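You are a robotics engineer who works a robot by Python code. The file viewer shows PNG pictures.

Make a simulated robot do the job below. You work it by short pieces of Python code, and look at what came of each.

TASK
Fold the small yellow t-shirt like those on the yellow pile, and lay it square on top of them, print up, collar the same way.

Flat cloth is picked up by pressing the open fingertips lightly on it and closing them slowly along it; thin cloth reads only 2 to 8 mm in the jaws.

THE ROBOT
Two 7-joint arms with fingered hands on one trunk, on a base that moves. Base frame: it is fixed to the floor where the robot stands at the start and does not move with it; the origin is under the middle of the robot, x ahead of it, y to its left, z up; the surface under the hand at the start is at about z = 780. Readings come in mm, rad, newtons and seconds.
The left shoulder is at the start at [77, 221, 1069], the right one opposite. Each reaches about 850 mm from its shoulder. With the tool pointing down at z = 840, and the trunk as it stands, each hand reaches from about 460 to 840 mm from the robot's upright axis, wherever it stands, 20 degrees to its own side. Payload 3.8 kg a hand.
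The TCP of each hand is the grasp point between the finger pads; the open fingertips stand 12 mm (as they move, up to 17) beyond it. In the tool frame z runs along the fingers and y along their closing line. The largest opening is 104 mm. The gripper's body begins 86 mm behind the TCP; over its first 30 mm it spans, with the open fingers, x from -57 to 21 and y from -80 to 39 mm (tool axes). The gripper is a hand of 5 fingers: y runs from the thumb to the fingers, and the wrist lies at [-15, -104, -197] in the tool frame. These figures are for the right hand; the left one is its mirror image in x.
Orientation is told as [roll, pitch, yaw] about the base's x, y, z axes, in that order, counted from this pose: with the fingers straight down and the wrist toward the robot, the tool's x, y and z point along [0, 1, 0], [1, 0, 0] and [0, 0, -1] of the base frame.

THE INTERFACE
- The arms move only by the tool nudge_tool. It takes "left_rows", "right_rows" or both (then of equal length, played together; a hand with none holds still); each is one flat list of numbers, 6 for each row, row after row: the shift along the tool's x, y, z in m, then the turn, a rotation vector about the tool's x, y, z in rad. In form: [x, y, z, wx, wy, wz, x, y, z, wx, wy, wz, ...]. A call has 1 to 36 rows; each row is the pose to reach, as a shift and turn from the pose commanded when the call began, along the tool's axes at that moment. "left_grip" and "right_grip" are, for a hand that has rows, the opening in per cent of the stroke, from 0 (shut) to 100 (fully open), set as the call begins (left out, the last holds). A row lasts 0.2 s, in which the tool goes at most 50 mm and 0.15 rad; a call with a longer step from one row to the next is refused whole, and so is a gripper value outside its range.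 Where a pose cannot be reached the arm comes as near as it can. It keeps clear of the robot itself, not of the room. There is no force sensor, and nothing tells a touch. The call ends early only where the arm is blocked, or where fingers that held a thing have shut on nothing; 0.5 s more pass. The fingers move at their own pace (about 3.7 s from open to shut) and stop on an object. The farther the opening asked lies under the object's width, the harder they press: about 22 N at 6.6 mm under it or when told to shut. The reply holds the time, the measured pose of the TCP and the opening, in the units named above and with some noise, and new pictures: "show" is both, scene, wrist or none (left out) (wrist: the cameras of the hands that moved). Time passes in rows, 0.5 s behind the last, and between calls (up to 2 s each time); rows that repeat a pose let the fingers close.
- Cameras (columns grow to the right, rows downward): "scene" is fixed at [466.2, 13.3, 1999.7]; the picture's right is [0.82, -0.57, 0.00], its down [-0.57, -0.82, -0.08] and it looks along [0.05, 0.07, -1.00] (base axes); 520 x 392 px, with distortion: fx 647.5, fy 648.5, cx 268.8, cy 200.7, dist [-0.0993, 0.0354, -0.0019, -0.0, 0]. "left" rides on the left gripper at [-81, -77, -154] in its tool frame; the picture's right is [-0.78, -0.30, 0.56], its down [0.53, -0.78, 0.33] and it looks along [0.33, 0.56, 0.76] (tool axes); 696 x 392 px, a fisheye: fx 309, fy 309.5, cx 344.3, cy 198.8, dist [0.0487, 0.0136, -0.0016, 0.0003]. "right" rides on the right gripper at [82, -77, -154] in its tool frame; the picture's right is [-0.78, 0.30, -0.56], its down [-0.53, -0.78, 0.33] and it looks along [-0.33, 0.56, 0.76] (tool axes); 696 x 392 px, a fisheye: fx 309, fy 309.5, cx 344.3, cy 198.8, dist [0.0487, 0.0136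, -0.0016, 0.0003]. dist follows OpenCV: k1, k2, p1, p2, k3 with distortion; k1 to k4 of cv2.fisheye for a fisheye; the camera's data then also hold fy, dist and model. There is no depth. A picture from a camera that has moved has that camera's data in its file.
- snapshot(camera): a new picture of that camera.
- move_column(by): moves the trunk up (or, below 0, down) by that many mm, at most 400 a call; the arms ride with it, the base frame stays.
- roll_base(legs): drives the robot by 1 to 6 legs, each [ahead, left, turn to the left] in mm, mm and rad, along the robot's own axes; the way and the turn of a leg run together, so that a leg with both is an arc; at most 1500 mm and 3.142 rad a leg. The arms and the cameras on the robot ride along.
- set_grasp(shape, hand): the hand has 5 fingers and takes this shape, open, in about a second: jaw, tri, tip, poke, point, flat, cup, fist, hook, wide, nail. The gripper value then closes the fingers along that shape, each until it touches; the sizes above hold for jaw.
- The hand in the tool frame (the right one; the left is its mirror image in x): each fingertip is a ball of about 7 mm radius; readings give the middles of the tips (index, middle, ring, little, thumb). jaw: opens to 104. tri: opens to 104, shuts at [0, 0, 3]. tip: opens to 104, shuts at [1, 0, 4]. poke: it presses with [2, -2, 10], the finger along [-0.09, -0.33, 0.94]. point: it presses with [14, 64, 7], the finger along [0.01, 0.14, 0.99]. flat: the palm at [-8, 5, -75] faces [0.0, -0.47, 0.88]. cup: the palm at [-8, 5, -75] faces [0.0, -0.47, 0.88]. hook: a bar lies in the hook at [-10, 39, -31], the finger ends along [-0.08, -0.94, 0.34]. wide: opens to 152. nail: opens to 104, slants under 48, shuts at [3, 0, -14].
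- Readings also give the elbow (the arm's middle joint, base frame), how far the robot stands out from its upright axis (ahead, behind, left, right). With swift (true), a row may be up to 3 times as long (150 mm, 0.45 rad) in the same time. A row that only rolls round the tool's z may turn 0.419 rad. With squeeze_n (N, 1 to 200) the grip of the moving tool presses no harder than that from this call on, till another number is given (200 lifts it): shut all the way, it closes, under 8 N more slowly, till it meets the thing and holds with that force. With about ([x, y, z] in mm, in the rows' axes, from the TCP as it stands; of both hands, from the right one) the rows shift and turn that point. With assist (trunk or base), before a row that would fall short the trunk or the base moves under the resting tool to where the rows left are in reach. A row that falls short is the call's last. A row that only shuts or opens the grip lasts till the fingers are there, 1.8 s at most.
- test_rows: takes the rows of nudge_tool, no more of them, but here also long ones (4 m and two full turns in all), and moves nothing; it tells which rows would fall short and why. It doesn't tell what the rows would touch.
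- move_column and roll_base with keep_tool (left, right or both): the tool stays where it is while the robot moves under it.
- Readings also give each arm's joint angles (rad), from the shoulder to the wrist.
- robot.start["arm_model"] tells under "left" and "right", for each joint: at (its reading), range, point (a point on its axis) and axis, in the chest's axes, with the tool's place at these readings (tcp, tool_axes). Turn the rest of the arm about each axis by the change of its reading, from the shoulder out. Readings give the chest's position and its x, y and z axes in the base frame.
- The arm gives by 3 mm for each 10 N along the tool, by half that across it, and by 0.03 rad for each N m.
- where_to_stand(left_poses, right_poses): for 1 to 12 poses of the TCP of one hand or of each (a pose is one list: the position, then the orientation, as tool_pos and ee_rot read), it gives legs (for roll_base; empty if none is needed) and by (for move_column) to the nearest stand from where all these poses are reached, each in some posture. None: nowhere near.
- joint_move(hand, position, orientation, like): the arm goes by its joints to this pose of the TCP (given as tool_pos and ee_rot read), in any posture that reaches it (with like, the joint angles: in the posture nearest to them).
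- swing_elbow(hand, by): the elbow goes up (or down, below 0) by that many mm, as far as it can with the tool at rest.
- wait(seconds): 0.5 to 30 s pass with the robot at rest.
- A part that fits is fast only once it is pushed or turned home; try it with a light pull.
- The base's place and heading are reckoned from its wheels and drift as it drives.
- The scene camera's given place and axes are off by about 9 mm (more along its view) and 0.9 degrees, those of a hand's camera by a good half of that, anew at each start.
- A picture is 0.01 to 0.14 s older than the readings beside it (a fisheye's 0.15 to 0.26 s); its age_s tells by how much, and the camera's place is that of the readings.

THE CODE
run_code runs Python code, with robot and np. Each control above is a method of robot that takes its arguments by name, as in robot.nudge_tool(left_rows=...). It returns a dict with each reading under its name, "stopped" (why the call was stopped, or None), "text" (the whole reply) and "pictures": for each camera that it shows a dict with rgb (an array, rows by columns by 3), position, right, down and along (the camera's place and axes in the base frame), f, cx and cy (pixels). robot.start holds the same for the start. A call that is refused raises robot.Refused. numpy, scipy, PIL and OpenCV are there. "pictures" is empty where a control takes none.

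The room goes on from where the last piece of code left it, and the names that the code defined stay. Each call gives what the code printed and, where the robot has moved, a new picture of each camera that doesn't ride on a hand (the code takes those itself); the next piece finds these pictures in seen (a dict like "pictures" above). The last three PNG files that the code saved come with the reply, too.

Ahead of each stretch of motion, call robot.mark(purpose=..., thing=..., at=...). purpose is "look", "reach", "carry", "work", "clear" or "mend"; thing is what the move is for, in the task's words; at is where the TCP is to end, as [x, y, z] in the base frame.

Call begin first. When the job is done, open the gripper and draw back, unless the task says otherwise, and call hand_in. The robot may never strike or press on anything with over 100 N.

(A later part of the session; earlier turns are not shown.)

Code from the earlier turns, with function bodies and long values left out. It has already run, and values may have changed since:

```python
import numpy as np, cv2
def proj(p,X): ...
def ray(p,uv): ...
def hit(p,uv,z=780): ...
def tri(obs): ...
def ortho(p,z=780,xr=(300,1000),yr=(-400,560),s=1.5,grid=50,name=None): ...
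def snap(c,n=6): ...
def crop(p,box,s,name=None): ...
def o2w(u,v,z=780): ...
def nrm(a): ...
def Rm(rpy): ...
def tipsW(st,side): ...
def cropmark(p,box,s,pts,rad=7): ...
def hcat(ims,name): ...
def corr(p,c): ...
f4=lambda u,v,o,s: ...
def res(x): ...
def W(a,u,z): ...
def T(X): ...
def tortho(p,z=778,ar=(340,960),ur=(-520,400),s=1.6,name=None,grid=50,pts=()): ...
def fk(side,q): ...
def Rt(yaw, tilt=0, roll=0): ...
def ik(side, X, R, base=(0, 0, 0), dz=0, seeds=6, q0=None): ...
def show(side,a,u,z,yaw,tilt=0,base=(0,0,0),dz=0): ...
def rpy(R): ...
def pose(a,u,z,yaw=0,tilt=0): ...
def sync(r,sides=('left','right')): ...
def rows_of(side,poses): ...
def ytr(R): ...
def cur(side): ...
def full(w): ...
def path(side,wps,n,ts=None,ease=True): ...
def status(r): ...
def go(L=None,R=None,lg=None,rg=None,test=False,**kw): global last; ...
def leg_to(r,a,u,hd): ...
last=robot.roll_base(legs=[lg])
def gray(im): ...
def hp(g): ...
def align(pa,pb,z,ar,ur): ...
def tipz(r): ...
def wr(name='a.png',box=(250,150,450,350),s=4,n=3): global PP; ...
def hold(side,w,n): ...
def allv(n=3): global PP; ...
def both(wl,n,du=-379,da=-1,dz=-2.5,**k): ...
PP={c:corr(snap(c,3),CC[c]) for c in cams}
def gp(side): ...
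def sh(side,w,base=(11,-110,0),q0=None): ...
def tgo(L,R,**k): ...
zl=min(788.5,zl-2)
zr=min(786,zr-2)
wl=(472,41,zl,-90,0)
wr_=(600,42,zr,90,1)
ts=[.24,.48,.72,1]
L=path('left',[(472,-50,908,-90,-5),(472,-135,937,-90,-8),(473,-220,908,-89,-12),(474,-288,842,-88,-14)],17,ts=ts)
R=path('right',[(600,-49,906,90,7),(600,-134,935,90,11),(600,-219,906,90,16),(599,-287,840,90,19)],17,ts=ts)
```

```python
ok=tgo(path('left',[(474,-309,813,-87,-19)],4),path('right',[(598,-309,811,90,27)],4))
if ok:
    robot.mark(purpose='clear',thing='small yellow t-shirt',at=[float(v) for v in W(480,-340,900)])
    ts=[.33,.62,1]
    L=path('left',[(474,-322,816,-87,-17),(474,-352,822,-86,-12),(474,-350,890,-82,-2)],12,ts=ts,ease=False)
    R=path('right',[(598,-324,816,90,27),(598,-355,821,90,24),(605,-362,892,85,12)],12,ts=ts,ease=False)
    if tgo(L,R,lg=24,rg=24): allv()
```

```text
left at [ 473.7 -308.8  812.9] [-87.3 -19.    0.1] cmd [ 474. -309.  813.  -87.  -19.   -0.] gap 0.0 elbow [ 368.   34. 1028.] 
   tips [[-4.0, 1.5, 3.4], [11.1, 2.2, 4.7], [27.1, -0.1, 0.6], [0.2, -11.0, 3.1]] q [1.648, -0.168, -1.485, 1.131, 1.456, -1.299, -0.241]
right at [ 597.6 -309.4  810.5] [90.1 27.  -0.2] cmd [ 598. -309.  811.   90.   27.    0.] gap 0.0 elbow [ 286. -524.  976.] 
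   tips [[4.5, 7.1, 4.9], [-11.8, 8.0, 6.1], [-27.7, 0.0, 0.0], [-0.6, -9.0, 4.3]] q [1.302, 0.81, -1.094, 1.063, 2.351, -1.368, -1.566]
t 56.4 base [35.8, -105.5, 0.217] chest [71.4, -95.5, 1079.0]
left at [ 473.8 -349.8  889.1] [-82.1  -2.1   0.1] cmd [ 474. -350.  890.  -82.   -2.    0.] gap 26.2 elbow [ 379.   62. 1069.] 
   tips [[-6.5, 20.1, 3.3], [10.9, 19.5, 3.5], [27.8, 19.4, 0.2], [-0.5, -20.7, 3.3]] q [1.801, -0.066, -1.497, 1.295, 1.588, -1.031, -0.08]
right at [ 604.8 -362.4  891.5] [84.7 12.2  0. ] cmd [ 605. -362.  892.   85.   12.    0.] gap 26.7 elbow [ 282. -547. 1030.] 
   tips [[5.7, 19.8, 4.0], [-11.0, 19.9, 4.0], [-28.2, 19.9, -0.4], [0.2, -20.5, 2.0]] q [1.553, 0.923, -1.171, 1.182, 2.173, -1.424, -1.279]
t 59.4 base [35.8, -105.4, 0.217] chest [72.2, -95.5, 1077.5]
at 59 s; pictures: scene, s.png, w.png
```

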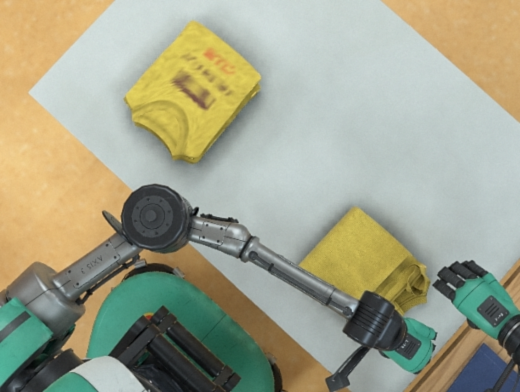

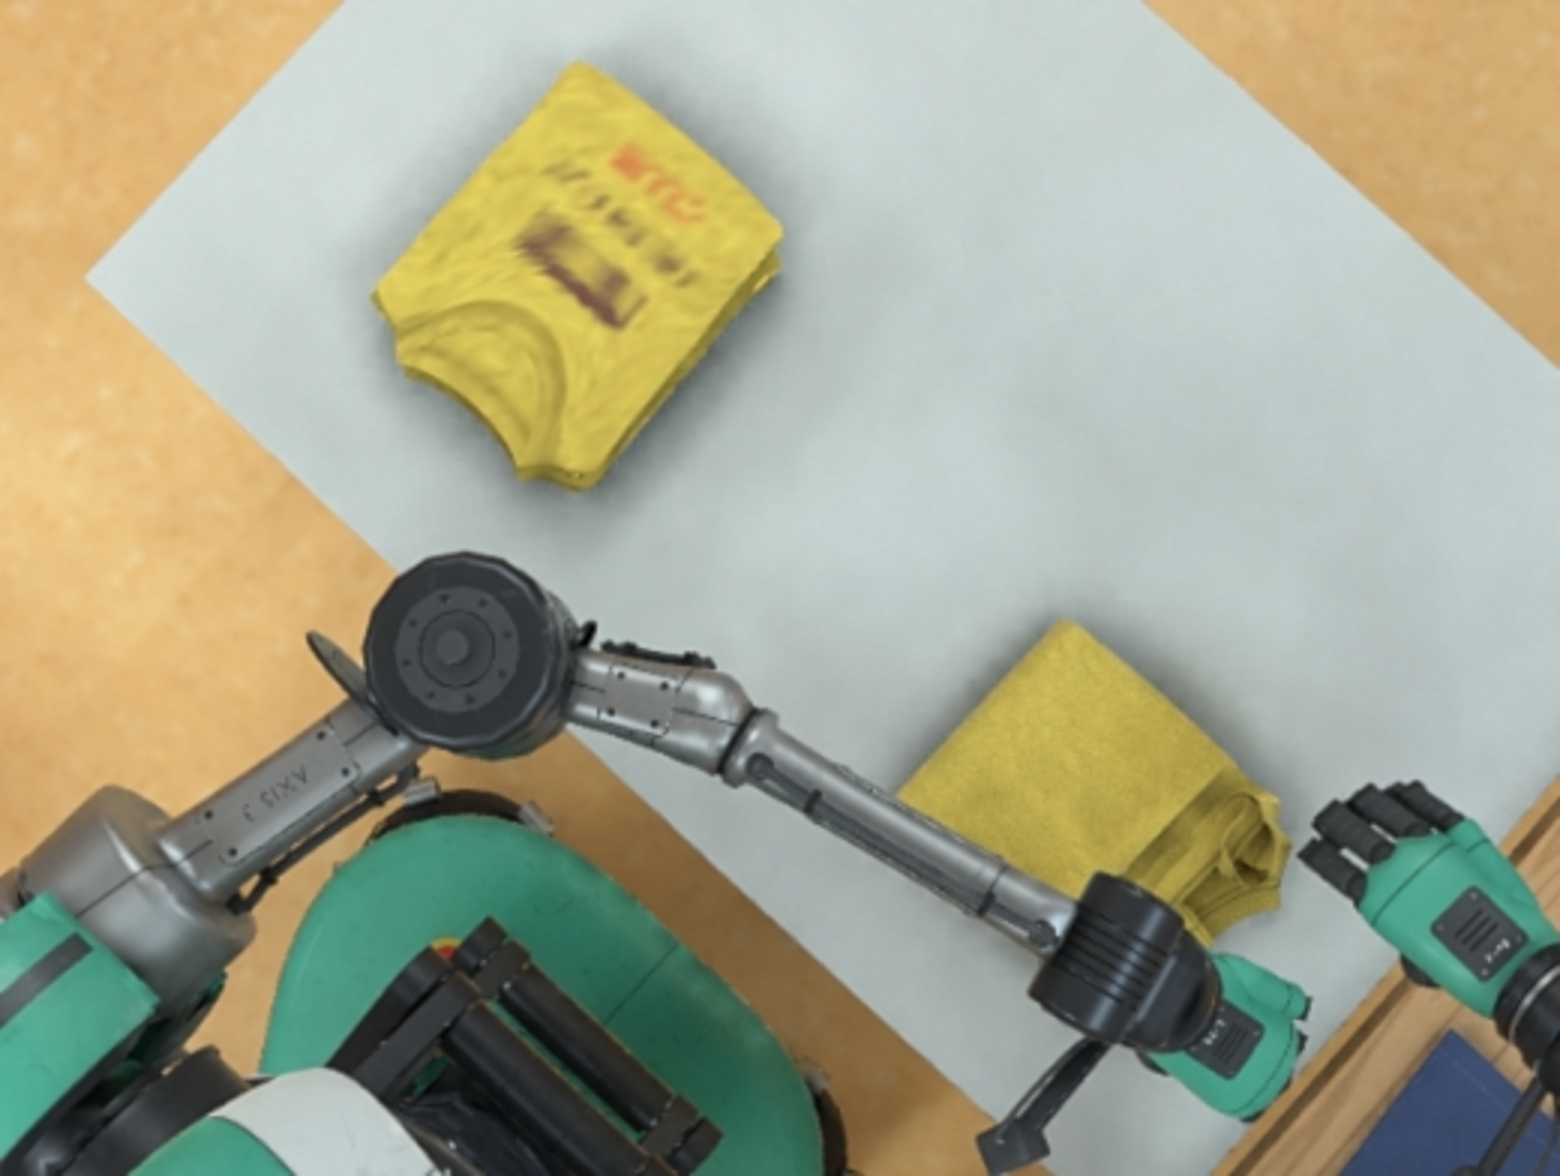

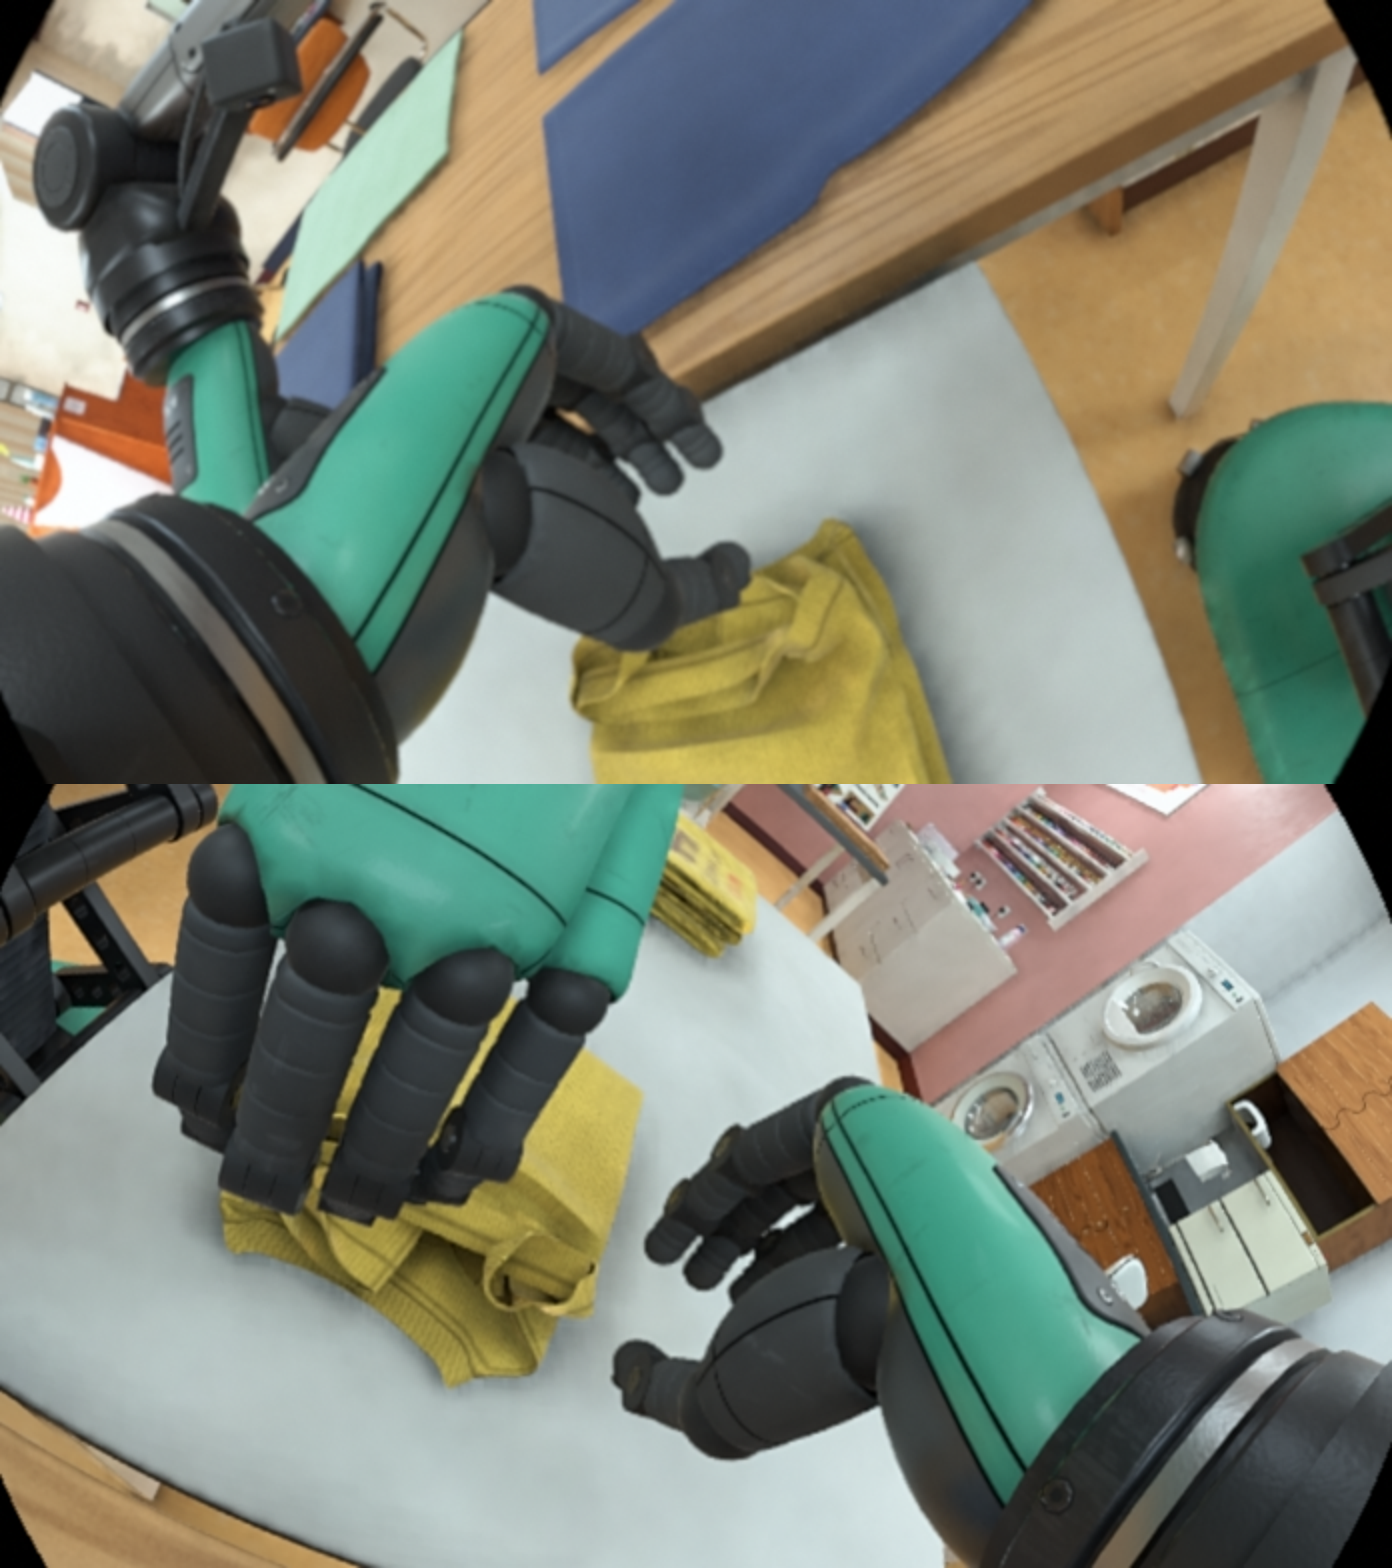

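```python
robot.mark(purpose='reach',thing='small yellow t-shirt',at=[float(v) for v in W(600,-150,795)])
ts=[.38,.7,1]
L=path('left',[(510,-200,905,-86,3,-2),(592,-138,900,-92,8,-5),(605,-130,890,-95,12,-7)],24,ts=ts)
R=path('right',[(590,-348,905,43,8,0),(520,-275,905,-2,8,2),(468,-175,890,-35,12,4)],24,ts=ts)
if tgo(L,R,lg=24,rg=24):
    allv(); tortho(PP['scene'],800,(400,700),(-420,0),3.4,name='b.png',grid=25)
    for b in [(20,70,-30),(20,110,-35),(0,100,-30)]:
        for z in(795,1060):
            sh('left',(600,-152,z,-98,15,-8),b,np.array(last['left_joint angles'])); sh('right',(472,-152,z,-68,15,5),b,np.array(last['right_joint angles']))
```

```text
left at [ 605.4 -130.6  889.9] [-95.   11.8  -7.1] cmd [ 605. -130.  890.  -95.   12.   -7.] gap 26.2 elbow [ 372.  171. 1023.] 
   tips [[-6.5, 20.1, 3.3], [10.9, 19.5, 3.5], [27.8, 19.4, 0.2], [-0.5, -20.7, 3.3]] q [1.606, 0.3, -1.201, 0.963, 2.03, -1.374, -1.045]
right at [ 468.7 -175.4  890.2] [-35.1  12.1   4.2] cmd [ 468. -175.  890.  -35.   12.    4.] gap 26.7 elbow [ 357. -444. 1090.] 
   tips [[5.7, 19.8, 4.0], [-11.0, 19.9, 4.0], [-28.2, 19.9, -0.4], [0.2, -20.5, 2.0]] q [1.892, 0.496, -1.672, 2.236, 0.897, -2.007, 2.232]
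t 64.7 base [35.8, -105.5, 0.217] chest [72.1, -95.2, 1078.9]
l [600.0, -152.0, 795.0, -98.0, 15.0, -8.0] (20, 70, -30) err 0.0 mar 0.87 [ 1.35  0.71 -1.18  1.28  1.99 -0.98 -0.9 ] [472. 259. 973.]
r [472.0, -152.0, 795.0, -68.0, 15.0, 5.0] (20, 70, -30) err 0.0 mar 0.30 [ 2.   -0.02 -2.05  1.74  1.03 -1.71  2.49] [ 242. -276. 1112.]
l [600.0, -152.0, 1060.0, -98.0, 15.0, -8.0] (20, 70, -30) err 0.0 mar 0.64 [ 1.76  0.64 -1.01  1.23  1.96 -1.36 -0.54] [ 490.  231. 1074.]
r [472.0, -152.0, 1060.0, -68.0, 15.0, 5.0] (20, 70, -30) err 0.0 mar 0.29 [ 2.63  0.07 -1.88  1.69  1.56 -1.71  2.11] [ 158. -255. 1279.]
l [600.0, -152.0, 795.0, -98.0, 15.0, -8.0] (20, 110, -35) err 0.0 mar 0.88 [ 1.35  0.74 -1.18  1.28  1.98 -0.93 -0.86] [487. 269. 975.]
r [472.0, -152.0, 795.0, -68.0, 15.0, 5.0] (20, 110, -35) err 0.0 mar 0.30 [ 1.91  0.03 -1.98  1.71  0.88 -1.71  2.35] [ 207. -267. 1087.]
l [600.0, -152.0, 1060.0, -98.0, 15.0, -8.0] (20, 110, -35) err 0.0 mar 0.68 [ 1.78  0.68 -1.04  1.23  1.95 -1.32 -0.51] [ 503.  242. 1077.]
r [472.0, -152.0, 1060.0, -68.0, 15.0, 5.0] (20, 110, -35) err 0.0 mar 0.30 [ 2.53  0.09 -1.81  1.65  1.43 -1.71  2.02] [ 141. -241. 1259.]
l [600.0, -152.0, 795.0, -98.0, 15.0, -8.0] (0, 100, -30) err 0.0 mar 0.87 [ 1.39  0.56 -1.18  1.07  1.99 -1.02 -0.96] [455. 246. 975.]
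r [472.0, -152.0, 795.0, -68.0, 15.0, 5.0] (0, 100, -30) err 0.0 mar 0.30 [ 1.93  0.07 -2.    1.69  0.92 -1.71  2.38] [ 213. -269. 1092.]
l [600.0, -152.0, 1060.0, -98.0, 15.0, -8.0] (0, 100, -30) err 0.0 mar 0.63 [ 1.82  0.5  -1.05  1.01  1.96 -1.38 -0.63] [ 468.  222. 1087.]
r [472.0, -152.0, 1060.0, -68.0, 15.0, 5.0] (0, 100, -30) err 0.0 mar 0.30 [ 2.56  0.11 -1.87  1.64  1.46 -1.71  2.03] [ 145. -244. 1263.]
at 65 s; pictures: scene, s.png, w.png, b.png
```

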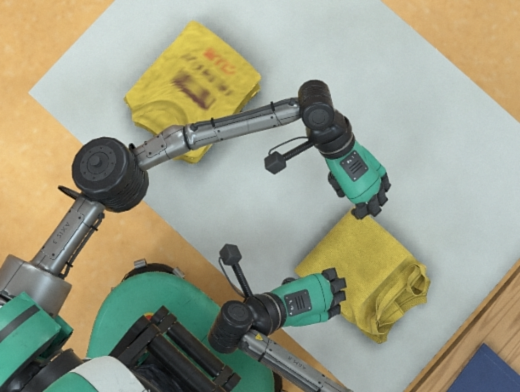

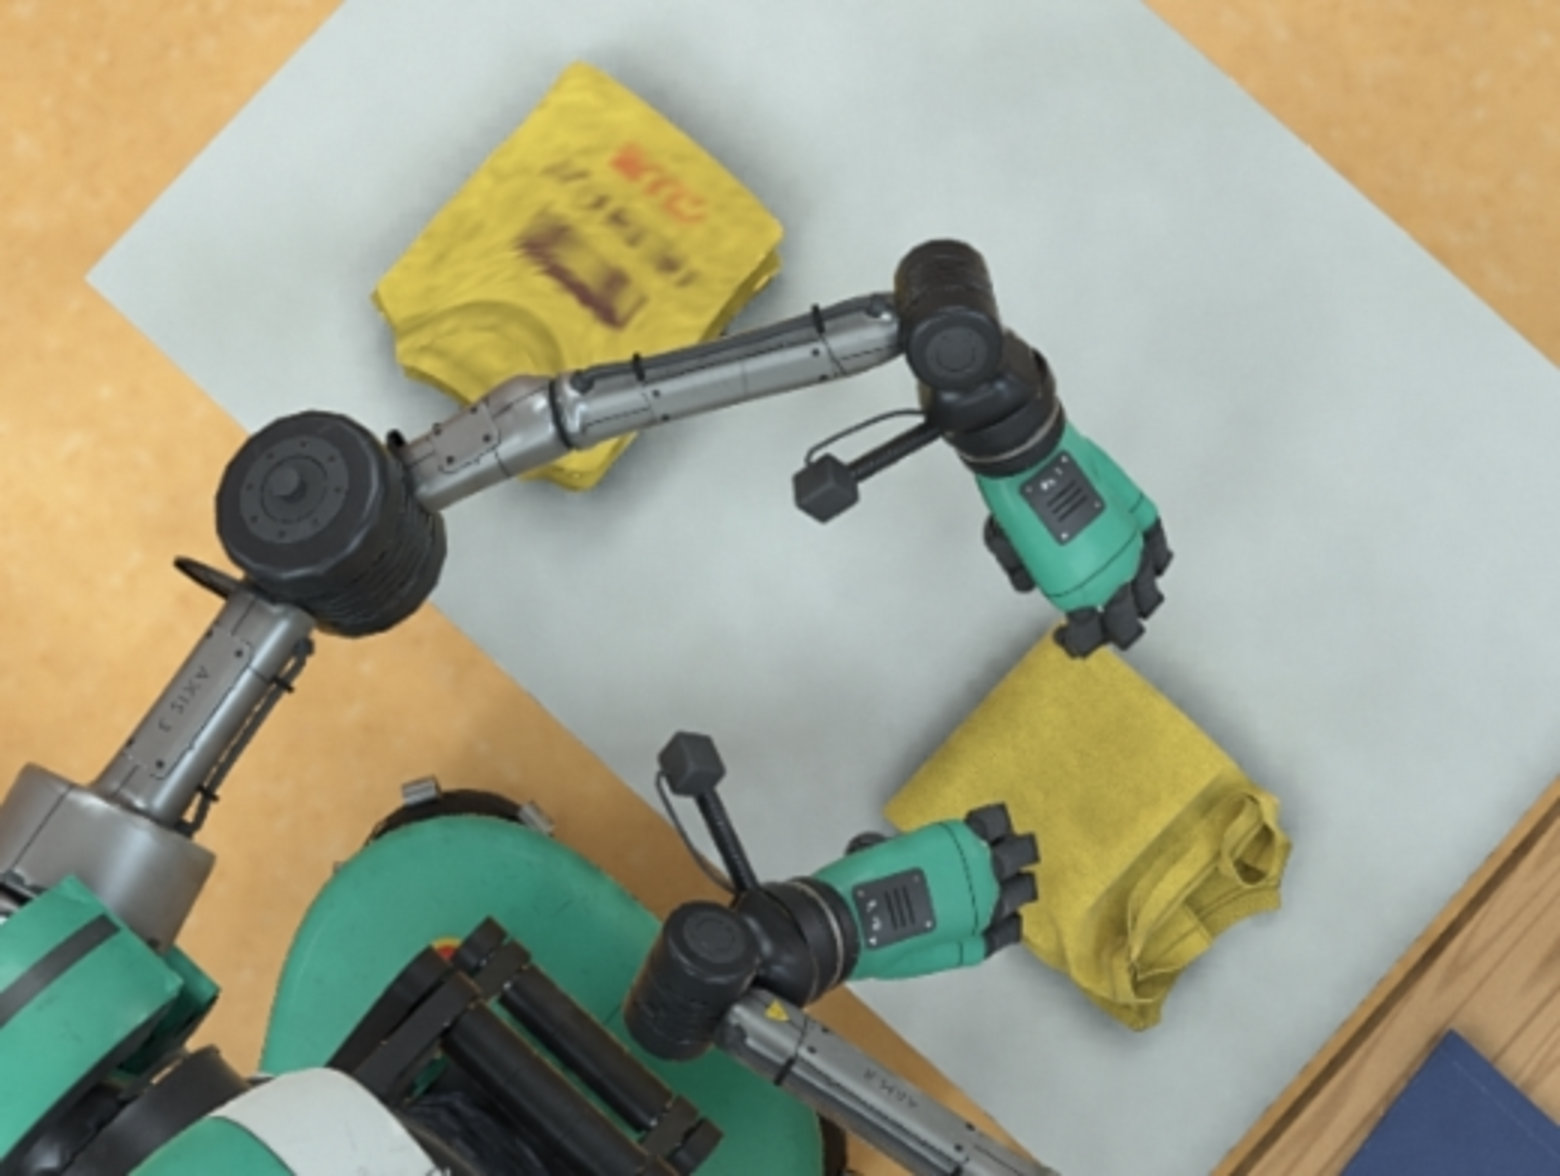

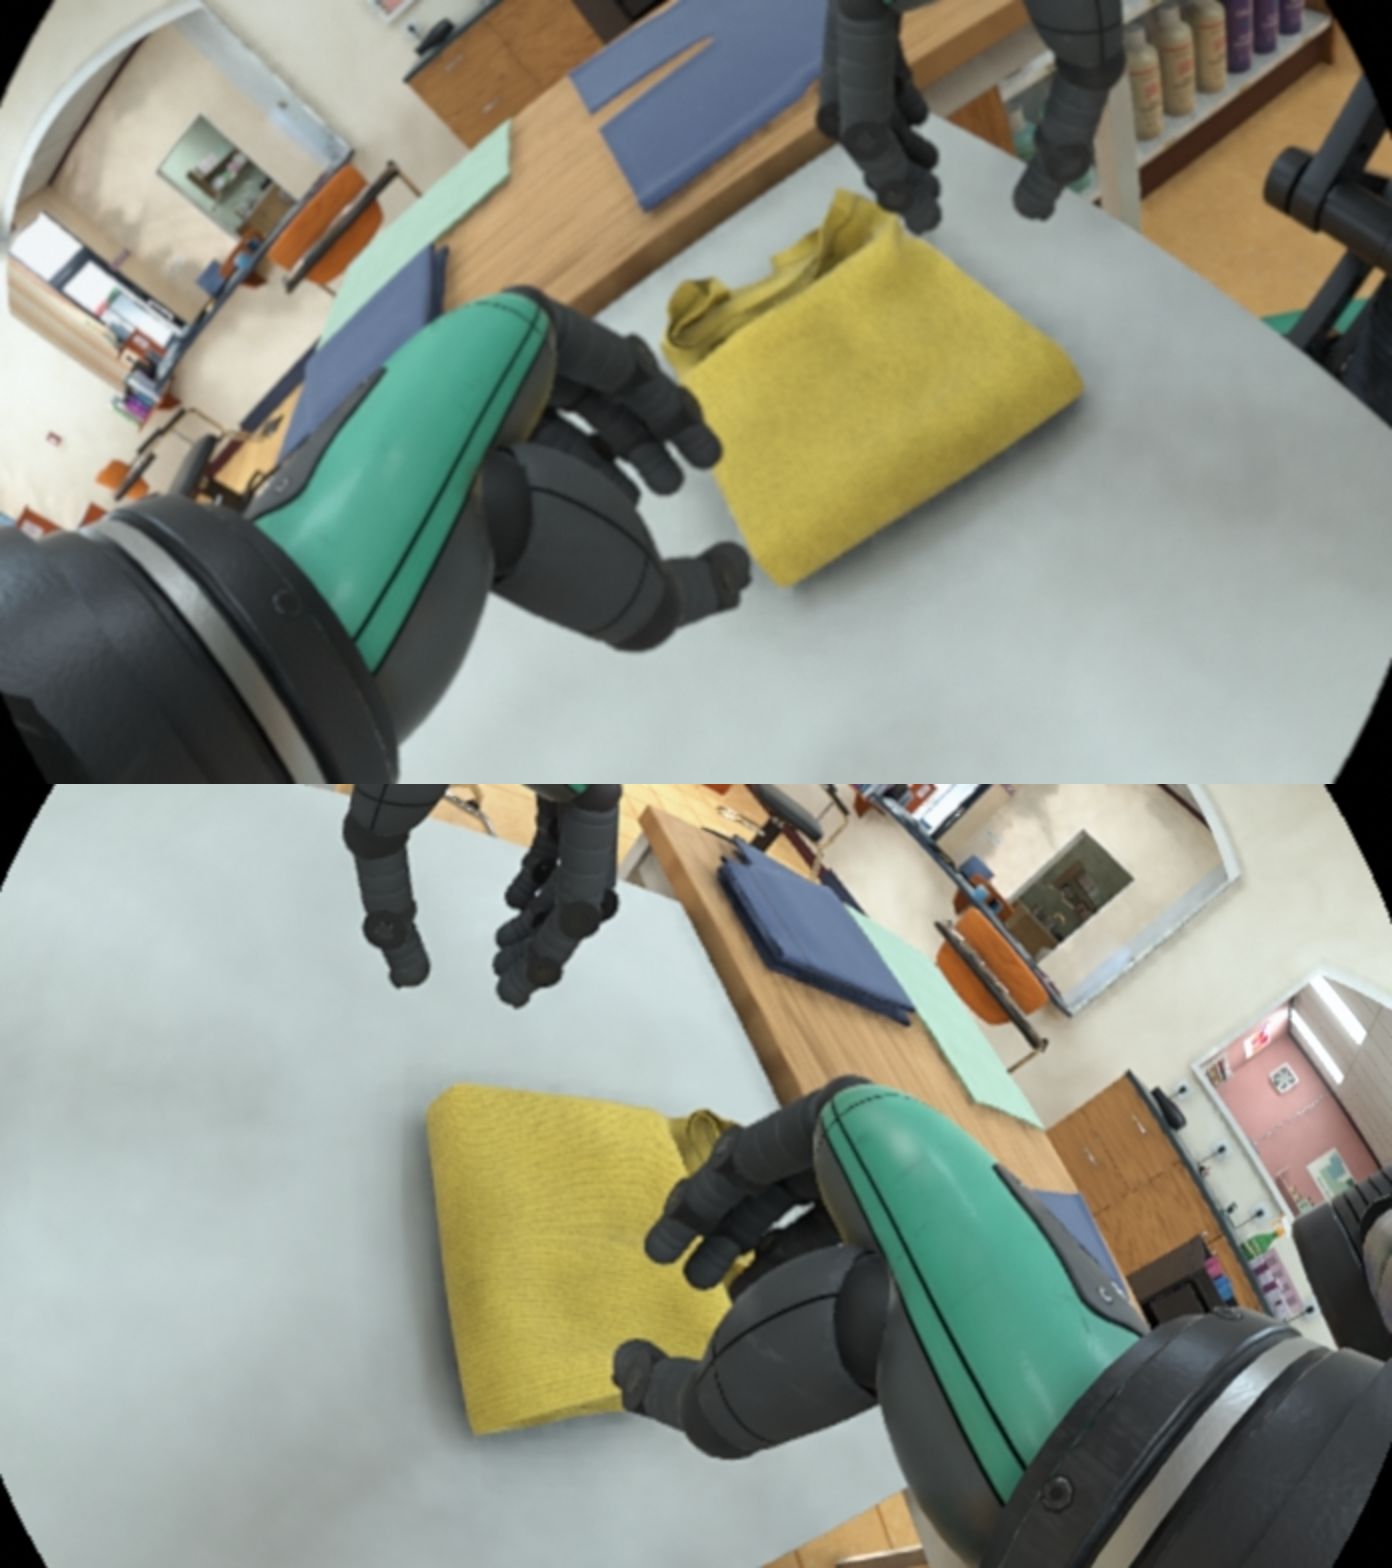

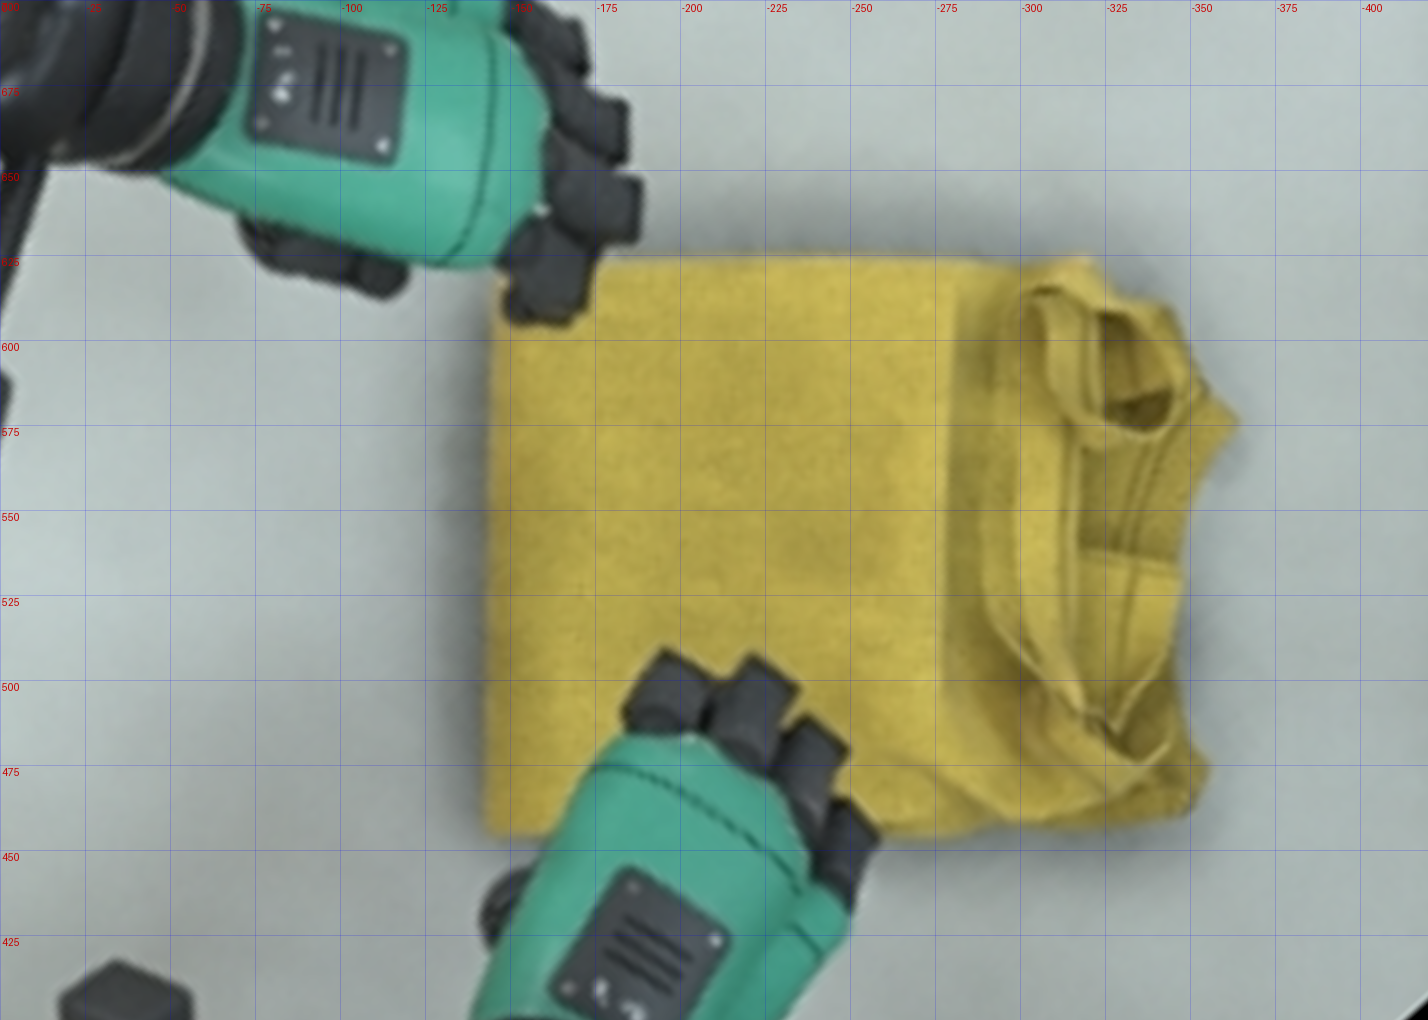

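```python
for a,b in [((790,586),(430,1115)),((1083,385),(477,1433))]:
    X,e=tri([(PP['left'],np.array(a)/2),(PP['right'],np.array([b[0],b[1]-784])/2)]); print(T(X),e)
PB=dict(PP)
lg=leg_to(last,20,110,-35); print(lg)
last=robot.roll_base(legs=[lg],keep_tool='both'); print(last['text'][:200]); sync(last); status(last)
allv()
```

```text
[ 611.214 -145.086  788.207] [array([-0.7, -0.7]), array([-0.8,  0.4])]
[ 454.686 -142.188  795.8  ] [array([0.7, 0.5]), array([ 0.8, -0.5])]
[-59.91131375871576, 216.2049701869072, -0.6086518841475275]
time_s: 70.4
left_tool_pos: [618.6, -2.1, 889.4]
left_ee_rot: [-0.126, -0.208, -1.447]
left_finger_gap: 26.2
left_shape: jaw
left_fingertips: [[-6.5, 20.1, 3.3], [10.9, 19.5, 3.5], [27.8, 19.4, 0.2], 
left at [ 603.3 -136.6  889.4] [-95.5  11.9  -7.2] cmd [ 603.3 -136.6  889.4  -95.5   11.9   -7.2] gap 26.2 elbow [ 497.  287. 1021.] 
   tips [[-6.5, 20.1, 3.3], [10.9, 19.5, 3.5], [27.8, 19.4, 0.2], [-0.5, -20.7, 3.3]] q [1.532, 0.846, -1.201, 1.428, 1.929, -1.03, -0.609]
right at [ 466.8 -180.4  889.5] [-35.2  11.7   3.8] cmd [ 466.8 -180.4  889.5  -35.2   11.7    3.8] gap 26.7 elbow [ 112. -362. 1093.] 
   tips [[5.7, 19.8, 4.0], [-11.0, 19.9, 4.0], [-28.2, 19.9, -0.4], [0.2, -20.5, 2.0]] q [1.909, 0.483, -1.691, 2.025, 0.763, -1.417, 1.663]
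t 70.4 base [-2.4, 109.0, -0.399] chest [30.9, 96.1, 1077.9]
at 70 s; pictures: scene, s.png, w.png
```

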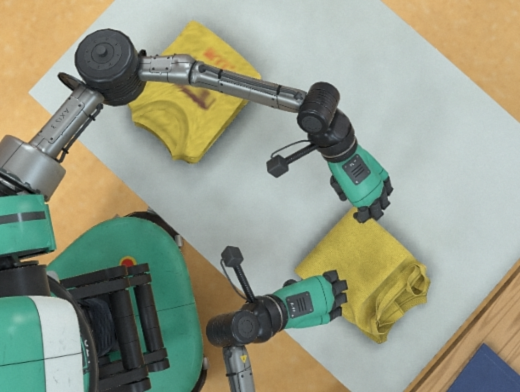

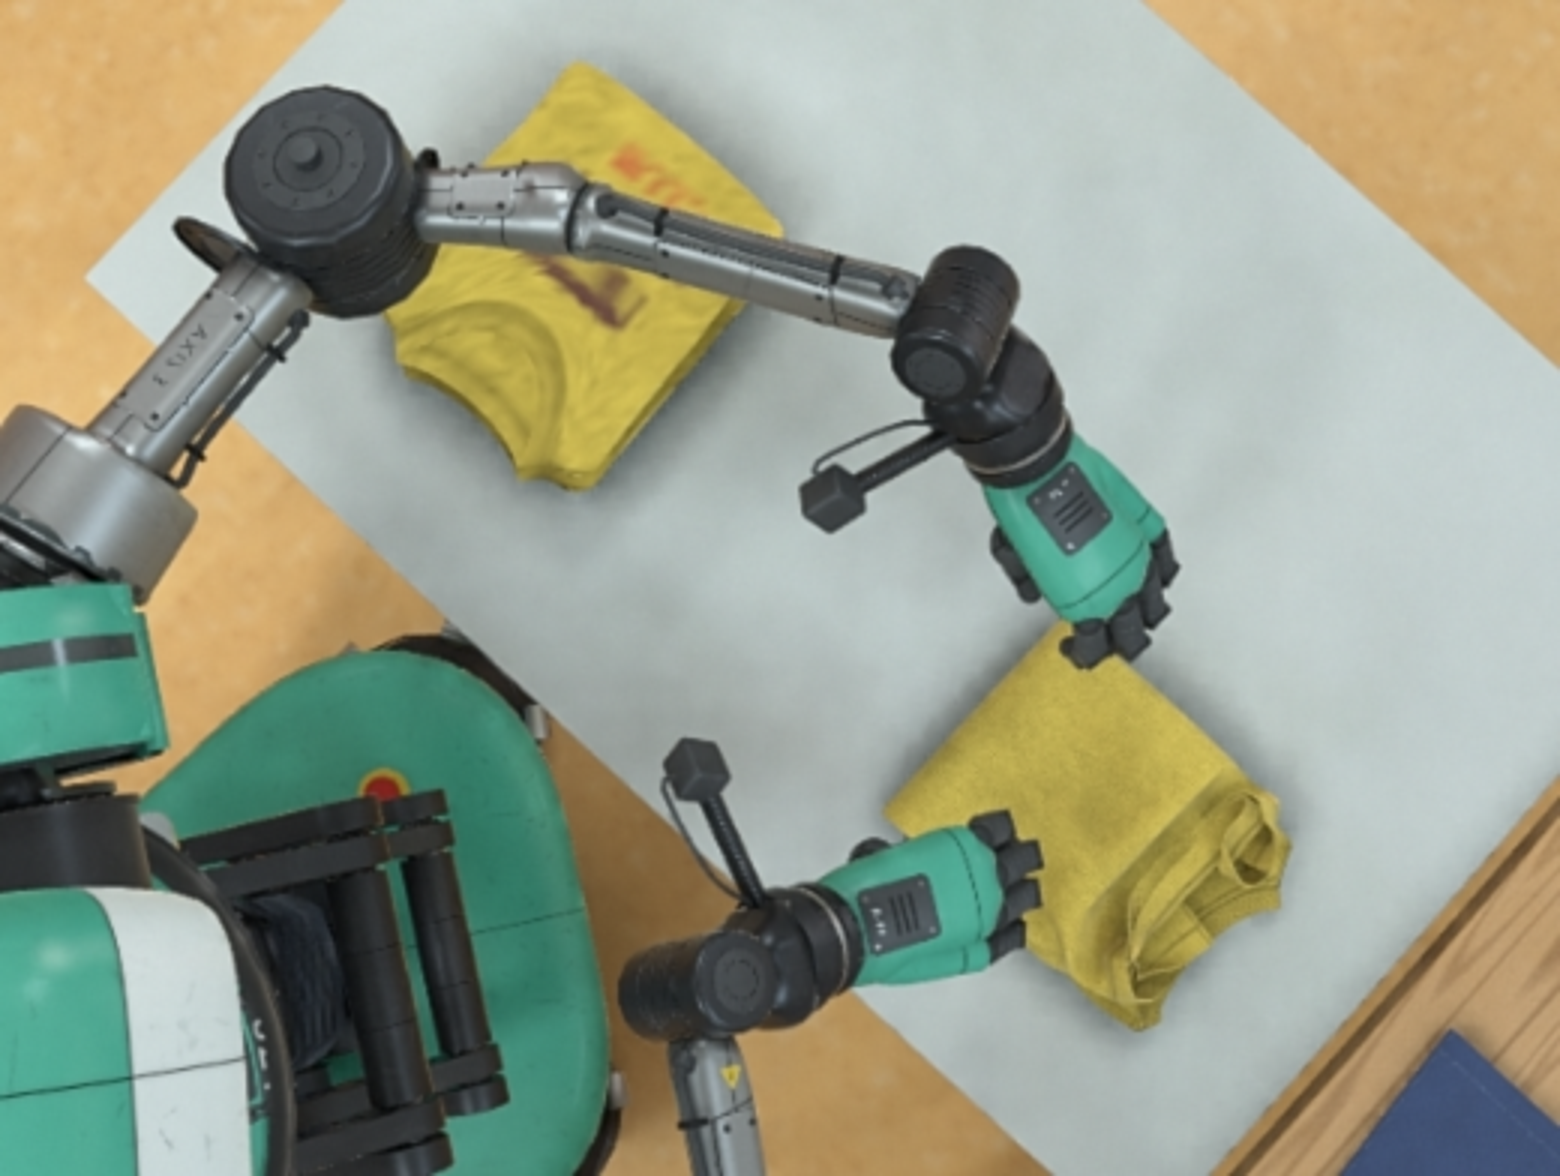

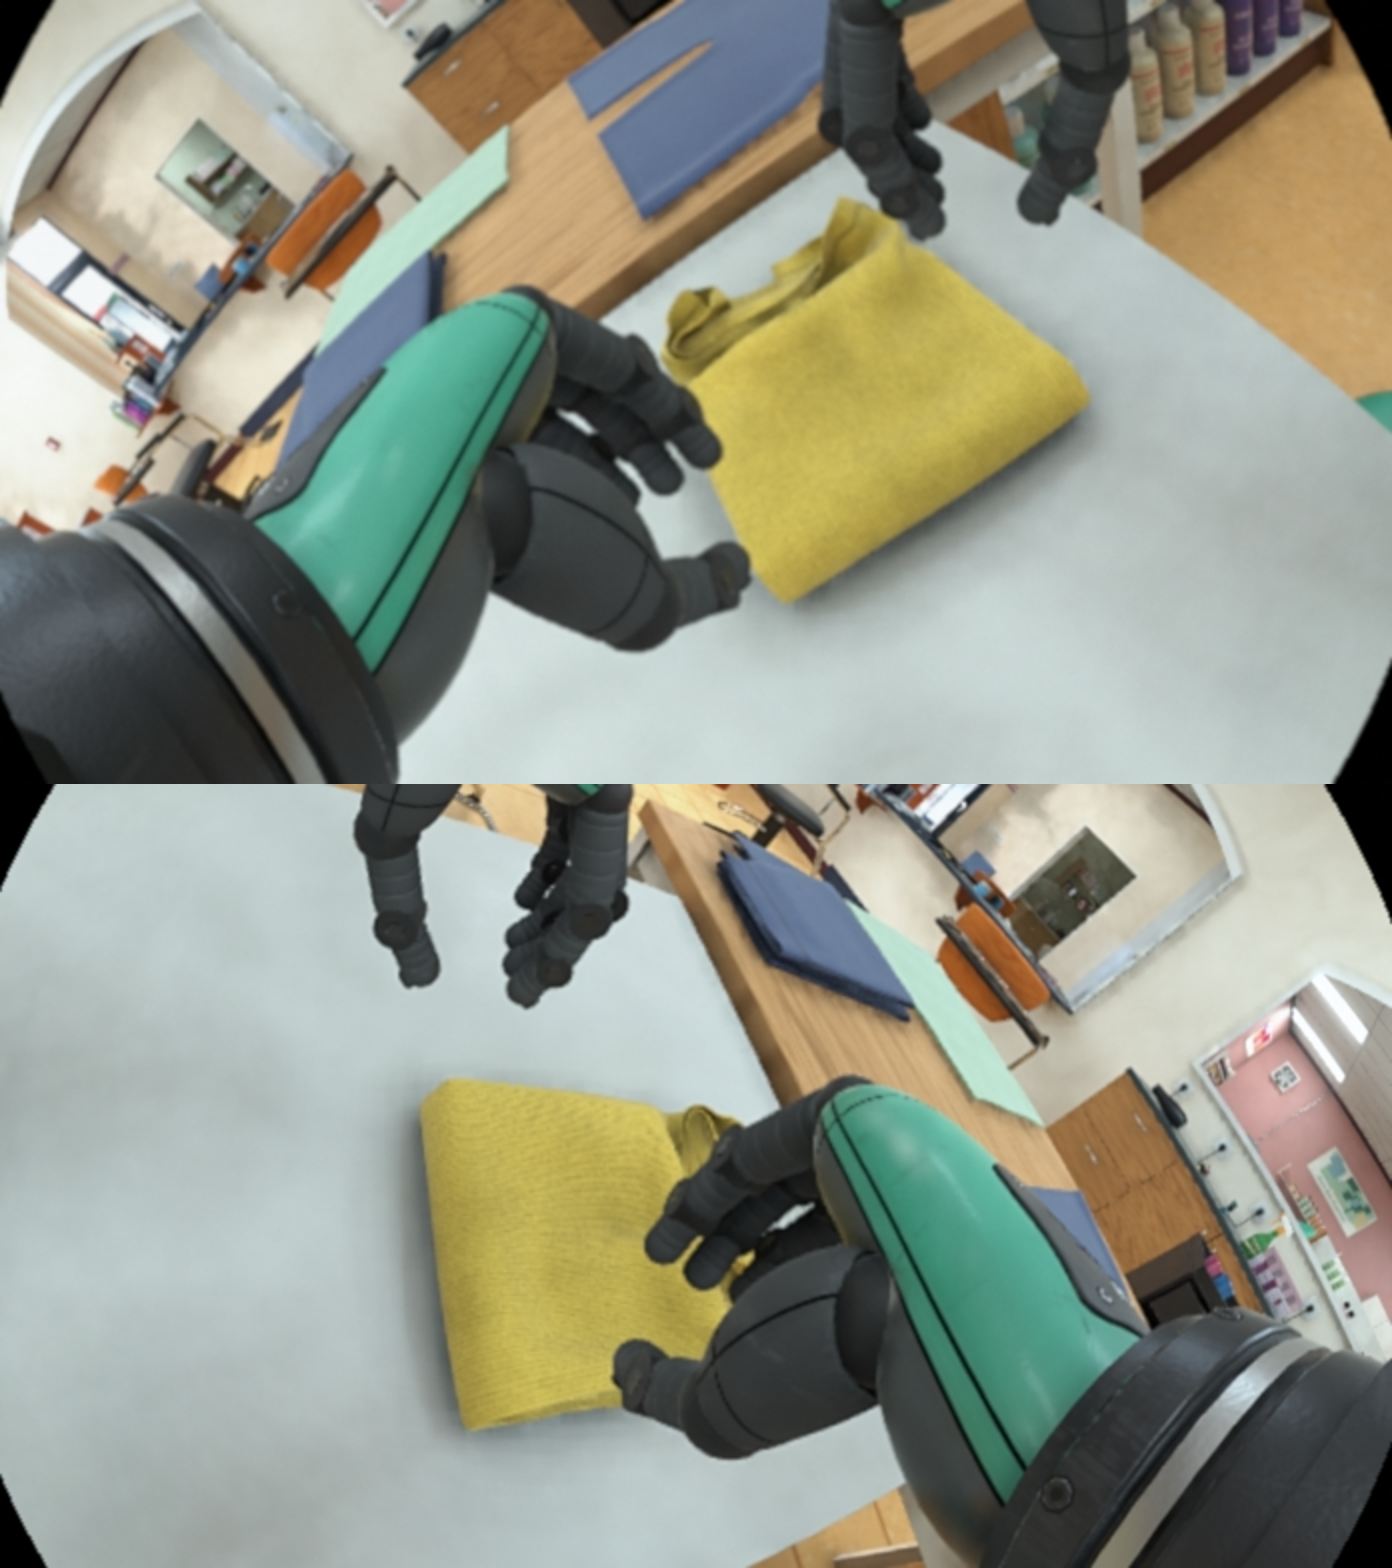

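```python
for a,b in [((790,602),(423,1110)),((1088,399),(469,1428))]:
    X,e=tri([(PP['left'],np.array(a)/2),(PP['right'],np.array([b[0],b[1]-784])/2)]); print(T(X),e)
L=path('left',[(597,-152,835,-98,15,-7)],8); R=path('right',[(474,-153,833,-68,15,5)],8)
if tgo(L,R):
    allv()
    hcat([tortho(PP['left'],795,(420,660),(-260,-60),3.5,pts=gp('left')+gp('right'),grid=20),tortho(PP['right'],793,(420,660),(-260,-60),3.5,pts=gp('left')+gp('right'),grid=20)],'b.png')
```

```text
[ 613.696 -147.934  782.625] [array([-1.2, -1.2]), array([-1.4,  0.6])]
[ 454.495 -143.967  792.118] [array([-0.9, -0.7]), array([-1.1,  0.6])]
left at [ 596.8 -152.2  835. ] [-97.8  15.   -7.1] cmd [ 597. -152.  835.  -98.   15.   -7.] gap 26.2 elbow [491. 278. 992.] 
   tips [[-6.5, 20.1, 3.3], [10.9, 19.5, 3.5], [27.8, 19.4, 0.2], [-0.5, -20.7, 3.3]] q [1.403, 0.794, -1.176, 1.372, 1.957, -0.949, -0.763]
right at [ 473.3 -153.1  832.8] [-68.  15.   5.] cmd [ 474. -153.  833.  -68.   15.    5.] gap 26.7 elbow [ 192. -286. 1050.] 
   tips [[5.7, 19.8, 4.0], [-11.0, 19.9, 4.0], [-28.2, 19.9, -0.4], [0.2, -20.5, 2.0]] q [1.758, 0.101, -1.738, 1.73, 0.705, -1.885, 2.161]
t 72.5 base [-2.4, 109.1, -0.399] chest [30.7, 96.1, 1078.3]
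at 72 s; pictures: scene, s.png, w.png, b.png
```

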